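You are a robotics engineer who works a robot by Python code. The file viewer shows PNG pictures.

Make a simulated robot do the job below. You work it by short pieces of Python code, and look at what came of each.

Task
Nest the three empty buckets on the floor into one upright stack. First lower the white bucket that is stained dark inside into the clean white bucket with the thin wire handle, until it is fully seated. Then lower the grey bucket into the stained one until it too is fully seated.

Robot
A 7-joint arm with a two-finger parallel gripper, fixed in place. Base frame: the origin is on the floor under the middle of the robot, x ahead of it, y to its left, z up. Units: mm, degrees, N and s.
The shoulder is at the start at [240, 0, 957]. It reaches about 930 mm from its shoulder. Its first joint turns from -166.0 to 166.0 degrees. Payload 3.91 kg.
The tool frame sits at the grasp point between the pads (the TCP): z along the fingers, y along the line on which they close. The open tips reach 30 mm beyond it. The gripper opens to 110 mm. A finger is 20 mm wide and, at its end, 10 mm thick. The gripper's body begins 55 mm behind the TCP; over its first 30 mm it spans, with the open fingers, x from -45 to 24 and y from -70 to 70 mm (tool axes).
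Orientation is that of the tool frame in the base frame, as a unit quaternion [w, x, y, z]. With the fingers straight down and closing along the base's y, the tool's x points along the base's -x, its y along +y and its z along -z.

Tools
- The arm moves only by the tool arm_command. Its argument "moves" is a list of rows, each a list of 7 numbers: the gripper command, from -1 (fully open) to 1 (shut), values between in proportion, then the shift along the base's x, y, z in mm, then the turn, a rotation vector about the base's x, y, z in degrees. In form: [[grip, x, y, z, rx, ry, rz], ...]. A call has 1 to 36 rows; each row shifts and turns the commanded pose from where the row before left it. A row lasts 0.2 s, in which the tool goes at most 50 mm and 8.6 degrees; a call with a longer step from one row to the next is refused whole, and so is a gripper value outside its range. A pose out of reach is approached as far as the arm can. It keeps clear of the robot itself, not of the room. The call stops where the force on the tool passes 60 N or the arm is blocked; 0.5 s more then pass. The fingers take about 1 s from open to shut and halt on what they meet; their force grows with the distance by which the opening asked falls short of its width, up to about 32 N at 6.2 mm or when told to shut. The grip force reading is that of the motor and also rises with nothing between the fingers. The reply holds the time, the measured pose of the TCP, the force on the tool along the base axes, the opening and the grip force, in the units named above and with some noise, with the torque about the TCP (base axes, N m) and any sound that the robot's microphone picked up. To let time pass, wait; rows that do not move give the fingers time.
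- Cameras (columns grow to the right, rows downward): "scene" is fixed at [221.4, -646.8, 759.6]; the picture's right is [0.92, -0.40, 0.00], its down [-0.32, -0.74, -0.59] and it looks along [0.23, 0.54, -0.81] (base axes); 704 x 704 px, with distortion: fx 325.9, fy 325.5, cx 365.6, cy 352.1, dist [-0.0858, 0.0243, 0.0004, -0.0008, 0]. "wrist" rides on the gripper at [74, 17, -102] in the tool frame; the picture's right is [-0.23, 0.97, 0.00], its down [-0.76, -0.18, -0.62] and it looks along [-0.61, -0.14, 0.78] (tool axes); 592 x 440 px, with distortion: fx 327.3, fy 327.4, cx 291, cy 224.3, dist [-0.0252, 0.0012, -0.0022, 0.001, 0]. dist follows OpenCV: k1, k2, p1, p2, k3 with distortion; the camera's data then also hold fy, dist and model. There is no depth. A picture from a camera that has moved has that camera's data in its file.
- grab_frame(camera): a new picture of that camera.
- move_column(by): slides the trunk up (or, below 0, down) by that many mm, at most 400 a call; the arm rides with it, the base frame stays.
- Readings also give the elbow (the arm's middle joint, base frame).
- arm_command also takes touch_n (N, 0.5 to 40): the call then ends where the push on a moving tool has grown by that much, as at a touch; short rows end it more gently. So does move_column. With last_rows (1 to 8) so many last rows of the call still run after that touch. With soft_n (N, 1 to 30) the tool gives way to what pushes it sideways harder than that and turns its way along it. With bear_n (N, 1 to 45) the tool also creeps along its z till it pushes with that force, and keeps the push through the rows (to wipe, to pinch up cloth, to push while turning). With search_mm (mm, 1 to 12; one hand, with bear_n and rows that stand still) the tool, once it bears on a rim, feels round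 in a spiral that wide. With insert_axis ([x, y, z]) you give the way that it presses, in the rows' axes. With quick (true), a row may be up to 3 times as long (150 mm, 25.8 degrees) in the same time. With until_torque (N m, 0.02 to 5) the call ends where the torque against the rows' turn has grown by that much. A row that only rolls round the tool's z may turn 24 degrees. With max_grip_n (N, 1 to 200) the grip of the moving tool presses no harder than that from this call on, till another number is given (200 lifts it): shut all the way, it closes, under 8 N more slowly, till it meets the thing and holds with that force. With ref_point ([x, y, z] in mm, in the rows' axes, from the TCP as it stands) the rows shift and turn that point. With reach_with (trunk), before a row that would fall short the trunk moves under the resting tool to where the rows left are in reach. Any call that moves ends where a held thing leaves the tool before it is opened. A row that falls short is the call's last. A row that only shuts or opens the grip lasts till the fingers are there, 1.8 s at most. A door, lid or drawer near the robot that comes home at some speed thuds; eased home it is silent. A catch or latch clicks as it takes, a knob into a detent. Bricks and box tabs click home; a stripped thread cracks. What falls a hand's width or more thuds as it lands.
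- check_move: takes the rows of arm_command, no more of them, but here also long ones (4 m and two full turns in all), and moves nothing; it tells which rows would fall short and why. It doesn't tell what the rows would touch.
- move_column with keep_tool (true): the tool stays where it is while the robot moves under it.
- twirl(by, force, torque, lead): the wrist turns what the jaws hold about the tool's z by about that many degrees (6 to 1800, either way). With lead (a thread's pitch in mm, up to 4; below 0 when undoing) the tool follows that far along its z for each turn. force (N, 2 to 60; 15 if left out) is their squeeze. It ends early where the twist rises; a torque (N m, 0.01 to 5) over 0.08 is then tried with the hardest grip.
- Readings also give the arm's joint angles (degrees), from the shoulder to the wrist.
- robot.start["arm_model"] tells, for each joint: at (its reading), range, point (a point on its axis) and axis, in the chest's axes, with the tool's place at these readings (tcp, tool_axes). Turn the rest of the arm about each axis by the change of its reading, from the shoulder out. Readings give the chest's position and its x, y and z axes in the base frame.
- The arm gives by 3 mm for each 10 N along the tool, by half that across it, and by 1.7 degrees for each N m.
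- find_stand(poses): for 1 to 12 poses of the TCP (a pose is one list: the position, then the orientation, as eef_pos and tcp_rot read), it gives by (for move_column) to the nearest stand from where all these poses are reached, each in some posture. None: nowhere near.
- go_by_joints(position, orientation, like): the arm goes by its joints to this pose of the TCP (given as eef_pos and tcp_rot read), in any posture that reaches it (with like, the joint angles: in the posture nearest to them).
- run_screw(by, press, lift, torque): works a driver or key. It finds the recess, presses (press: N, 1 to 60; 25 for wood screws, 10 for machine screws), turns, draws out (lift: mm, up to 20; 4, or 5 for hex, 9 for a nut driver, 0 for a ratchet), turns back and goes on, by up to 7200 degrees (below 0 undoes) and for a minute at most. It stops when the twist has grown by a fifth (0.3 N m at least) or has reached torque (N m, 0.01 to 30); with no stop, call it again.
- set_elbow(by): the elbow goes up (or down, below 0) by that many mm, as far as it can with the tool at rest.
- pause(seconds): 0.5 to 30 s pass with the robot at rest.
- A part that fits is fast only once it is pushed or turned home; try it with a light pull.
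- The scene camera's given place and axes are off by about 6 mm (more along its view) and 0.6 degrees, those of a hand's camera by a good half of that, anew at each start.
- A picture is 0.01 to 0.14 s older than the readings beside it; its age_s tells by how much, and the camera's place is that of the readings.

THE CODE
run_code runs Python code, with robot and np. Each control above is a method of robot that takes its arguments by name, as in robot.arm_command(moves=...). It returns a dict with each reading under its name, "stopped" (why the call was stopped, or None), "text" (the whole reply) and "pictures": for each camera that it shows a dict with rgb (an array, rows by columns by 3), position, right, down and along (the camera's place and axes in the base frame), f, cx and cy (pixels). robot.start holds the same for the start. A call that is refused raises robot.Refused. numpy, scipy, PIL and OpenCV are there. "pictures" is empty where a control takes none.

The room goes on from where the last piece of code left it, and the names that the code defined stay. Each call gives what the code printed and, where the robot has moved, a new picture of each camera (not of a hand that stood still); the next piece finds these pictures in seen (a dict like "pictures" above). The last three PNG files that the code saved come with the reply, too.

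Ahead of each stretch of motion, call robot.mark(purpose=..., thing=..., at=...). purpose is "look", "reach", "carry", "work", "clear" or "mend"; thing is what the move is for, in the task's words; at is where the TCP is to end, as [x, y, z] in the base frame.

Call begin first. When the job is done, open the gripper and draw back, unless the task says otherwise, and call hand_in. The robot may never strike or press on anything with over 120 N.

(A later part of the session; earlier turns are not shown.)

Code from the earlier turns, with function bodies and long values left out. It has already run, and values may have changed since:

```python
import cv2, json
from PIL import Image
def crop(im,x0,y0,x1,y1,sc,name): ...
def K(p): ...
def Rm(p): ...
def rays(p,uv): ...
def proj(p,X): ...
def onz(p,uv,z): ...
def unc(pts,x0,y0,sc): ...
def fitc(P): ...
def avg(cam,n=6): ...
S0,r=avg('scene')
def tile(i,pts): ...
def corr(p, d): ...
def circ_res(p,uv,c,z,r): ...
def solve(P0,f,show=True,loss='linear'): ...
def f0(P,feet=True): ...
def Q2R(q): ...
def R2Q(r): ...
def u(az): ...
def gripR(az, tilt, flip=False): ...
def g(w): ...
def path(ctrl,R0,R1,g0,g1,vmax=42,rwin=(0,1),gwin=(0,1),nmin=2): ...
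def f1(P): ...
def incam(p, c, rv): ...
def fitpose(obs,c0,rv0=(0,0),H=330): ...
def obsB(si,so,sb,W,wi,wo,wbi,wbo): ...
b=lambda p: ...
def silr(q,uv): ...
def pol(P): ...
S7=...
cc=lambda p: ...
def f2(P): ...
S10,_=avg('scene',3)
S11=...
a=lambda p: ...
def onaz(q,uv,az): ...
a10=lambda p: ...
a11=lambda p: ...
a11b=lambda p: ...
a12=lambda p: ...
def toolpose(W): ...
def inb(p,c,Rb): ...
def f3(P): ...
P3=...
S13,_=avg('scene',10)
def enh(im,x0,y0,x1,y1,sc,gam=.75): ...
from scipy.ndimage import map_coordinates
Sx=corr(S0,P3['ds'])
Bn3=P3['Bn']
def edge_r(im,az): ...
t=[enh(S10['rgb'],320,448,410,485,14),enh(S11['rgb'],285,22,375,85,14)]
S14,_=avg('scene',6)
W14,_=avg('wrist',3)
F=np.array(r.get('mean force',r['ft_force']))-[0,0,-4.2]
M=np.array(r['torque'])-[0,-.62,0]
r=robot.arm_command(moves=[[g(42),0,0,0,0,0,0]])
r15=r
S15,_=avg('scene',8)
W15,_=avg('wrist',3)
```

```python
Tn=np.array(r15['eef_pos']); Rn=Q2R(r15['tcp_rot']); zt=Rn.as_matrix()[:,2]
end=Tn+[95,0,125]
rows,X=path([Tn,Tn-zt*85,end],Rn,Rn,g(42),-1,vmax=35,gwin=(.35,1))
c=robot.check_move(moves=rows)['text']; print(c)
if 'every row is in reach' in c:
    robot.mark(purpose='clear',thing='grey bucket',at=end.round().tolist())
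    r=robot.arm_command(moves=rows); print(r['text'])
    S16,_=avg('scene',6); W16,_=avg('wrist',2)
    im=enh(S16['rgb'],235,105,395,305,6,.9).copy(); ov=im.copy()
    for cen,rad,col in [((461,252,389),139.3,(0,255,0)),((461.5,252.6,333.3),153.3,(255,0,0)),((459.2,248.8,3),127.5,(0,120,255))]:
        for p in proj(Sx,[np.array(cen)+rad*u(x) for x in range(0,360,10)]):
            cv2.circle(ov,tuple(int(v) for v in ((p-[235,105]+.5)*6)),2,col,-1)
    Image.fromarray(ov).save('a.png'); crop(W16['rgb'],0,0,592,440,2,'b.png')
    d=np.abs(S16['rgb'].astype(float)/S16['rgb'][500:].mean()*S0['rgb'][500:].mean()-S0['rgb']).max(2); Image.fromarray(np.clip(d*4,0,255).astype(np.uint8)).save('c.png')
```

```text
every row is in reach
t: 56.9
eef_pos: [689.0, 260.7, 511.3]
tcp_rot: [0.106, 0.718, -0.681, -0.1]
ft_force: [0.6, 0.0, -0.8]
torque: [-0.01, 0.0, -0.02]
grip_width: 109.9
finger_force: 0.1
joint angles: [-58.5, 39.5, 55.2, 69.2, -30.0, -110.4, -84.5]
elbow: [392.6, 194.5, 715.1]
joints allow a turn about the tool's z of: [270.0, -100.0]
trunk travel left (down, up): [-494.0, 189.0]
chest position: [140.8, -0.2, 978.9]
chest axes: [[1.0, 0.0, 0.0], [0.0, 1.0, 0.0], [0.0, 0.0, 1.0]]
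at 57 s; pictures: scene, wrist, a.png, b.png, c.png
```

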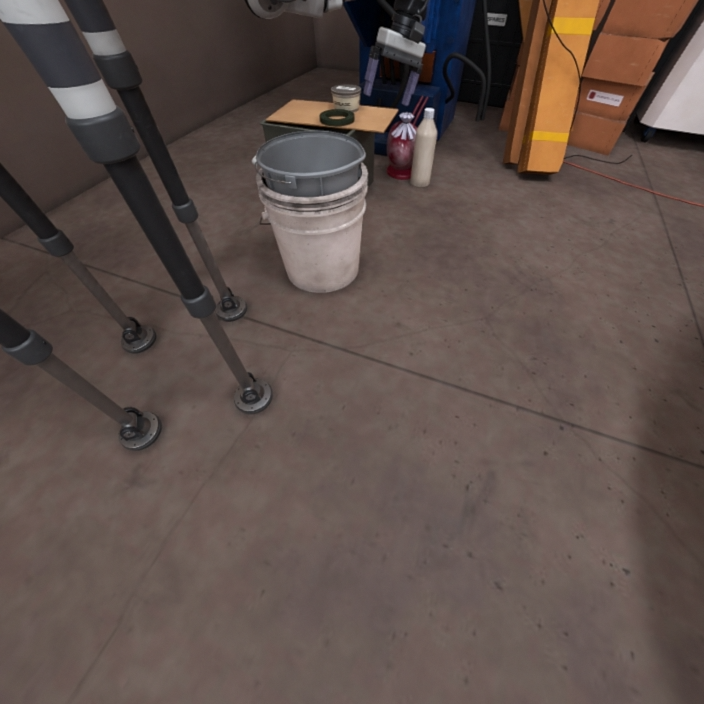

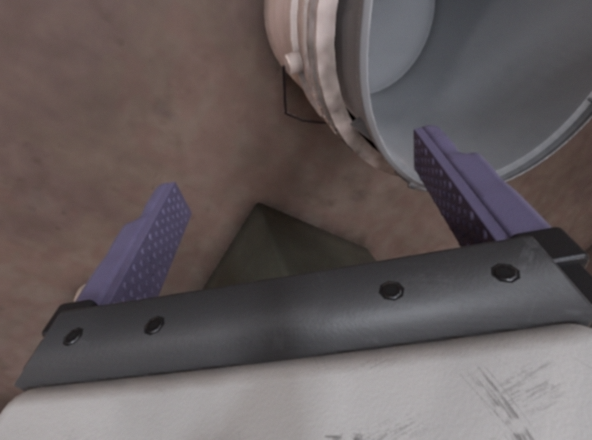

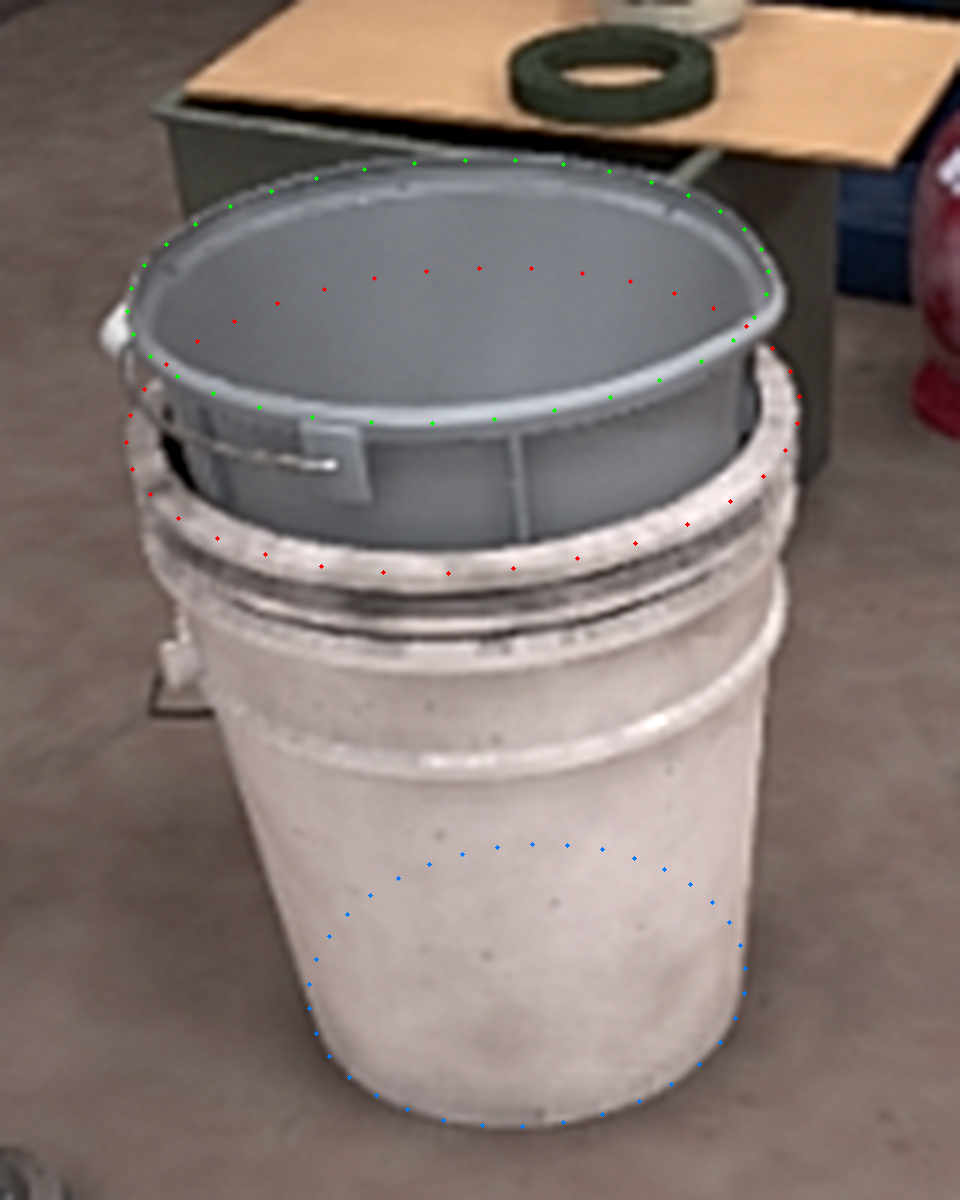

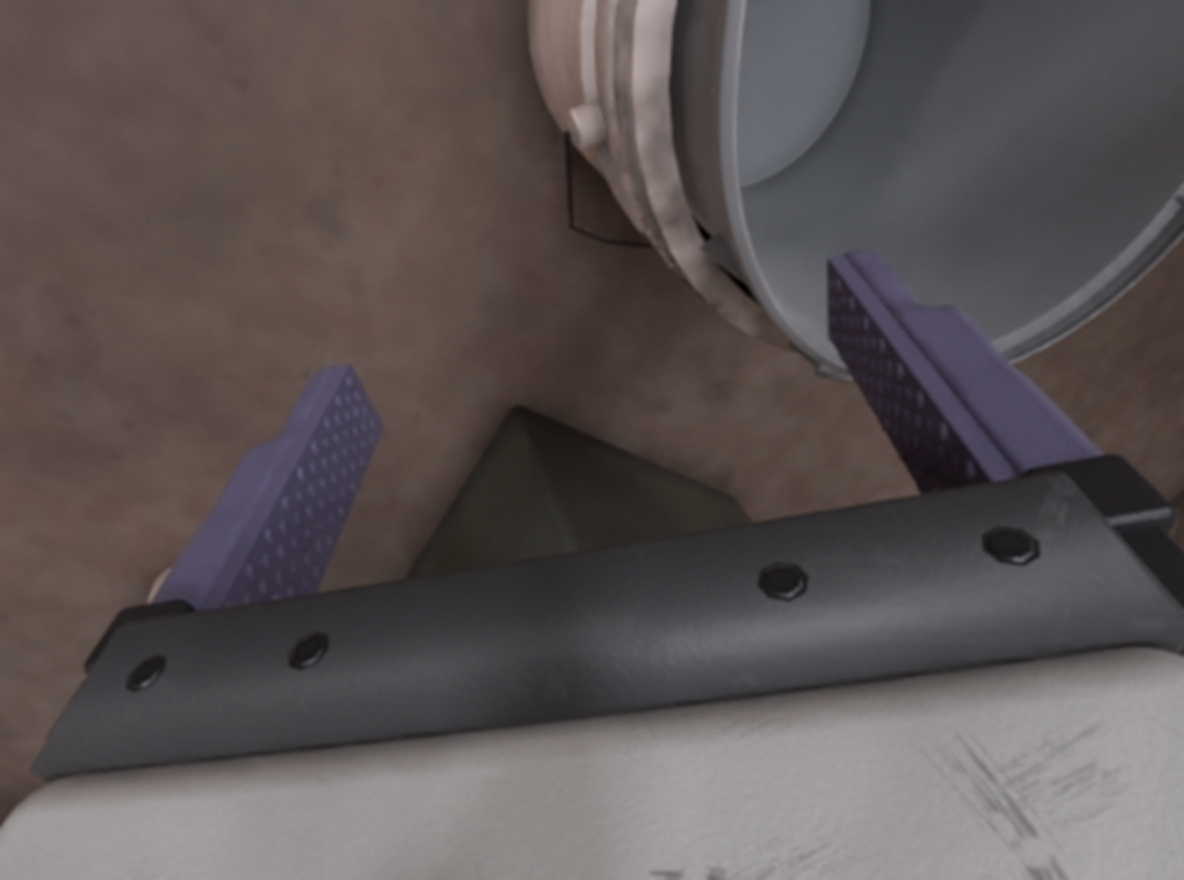

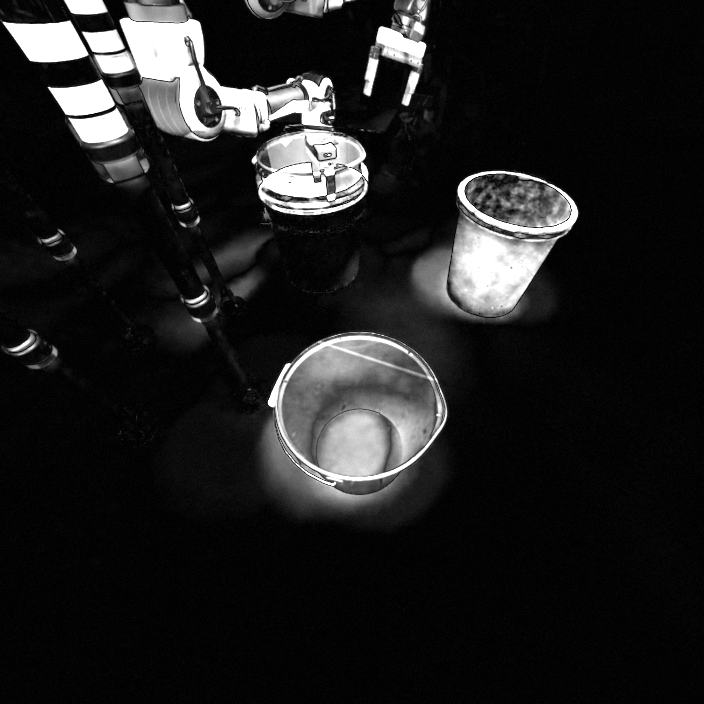

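Request:
hand_in()

```text
Handed in.
```

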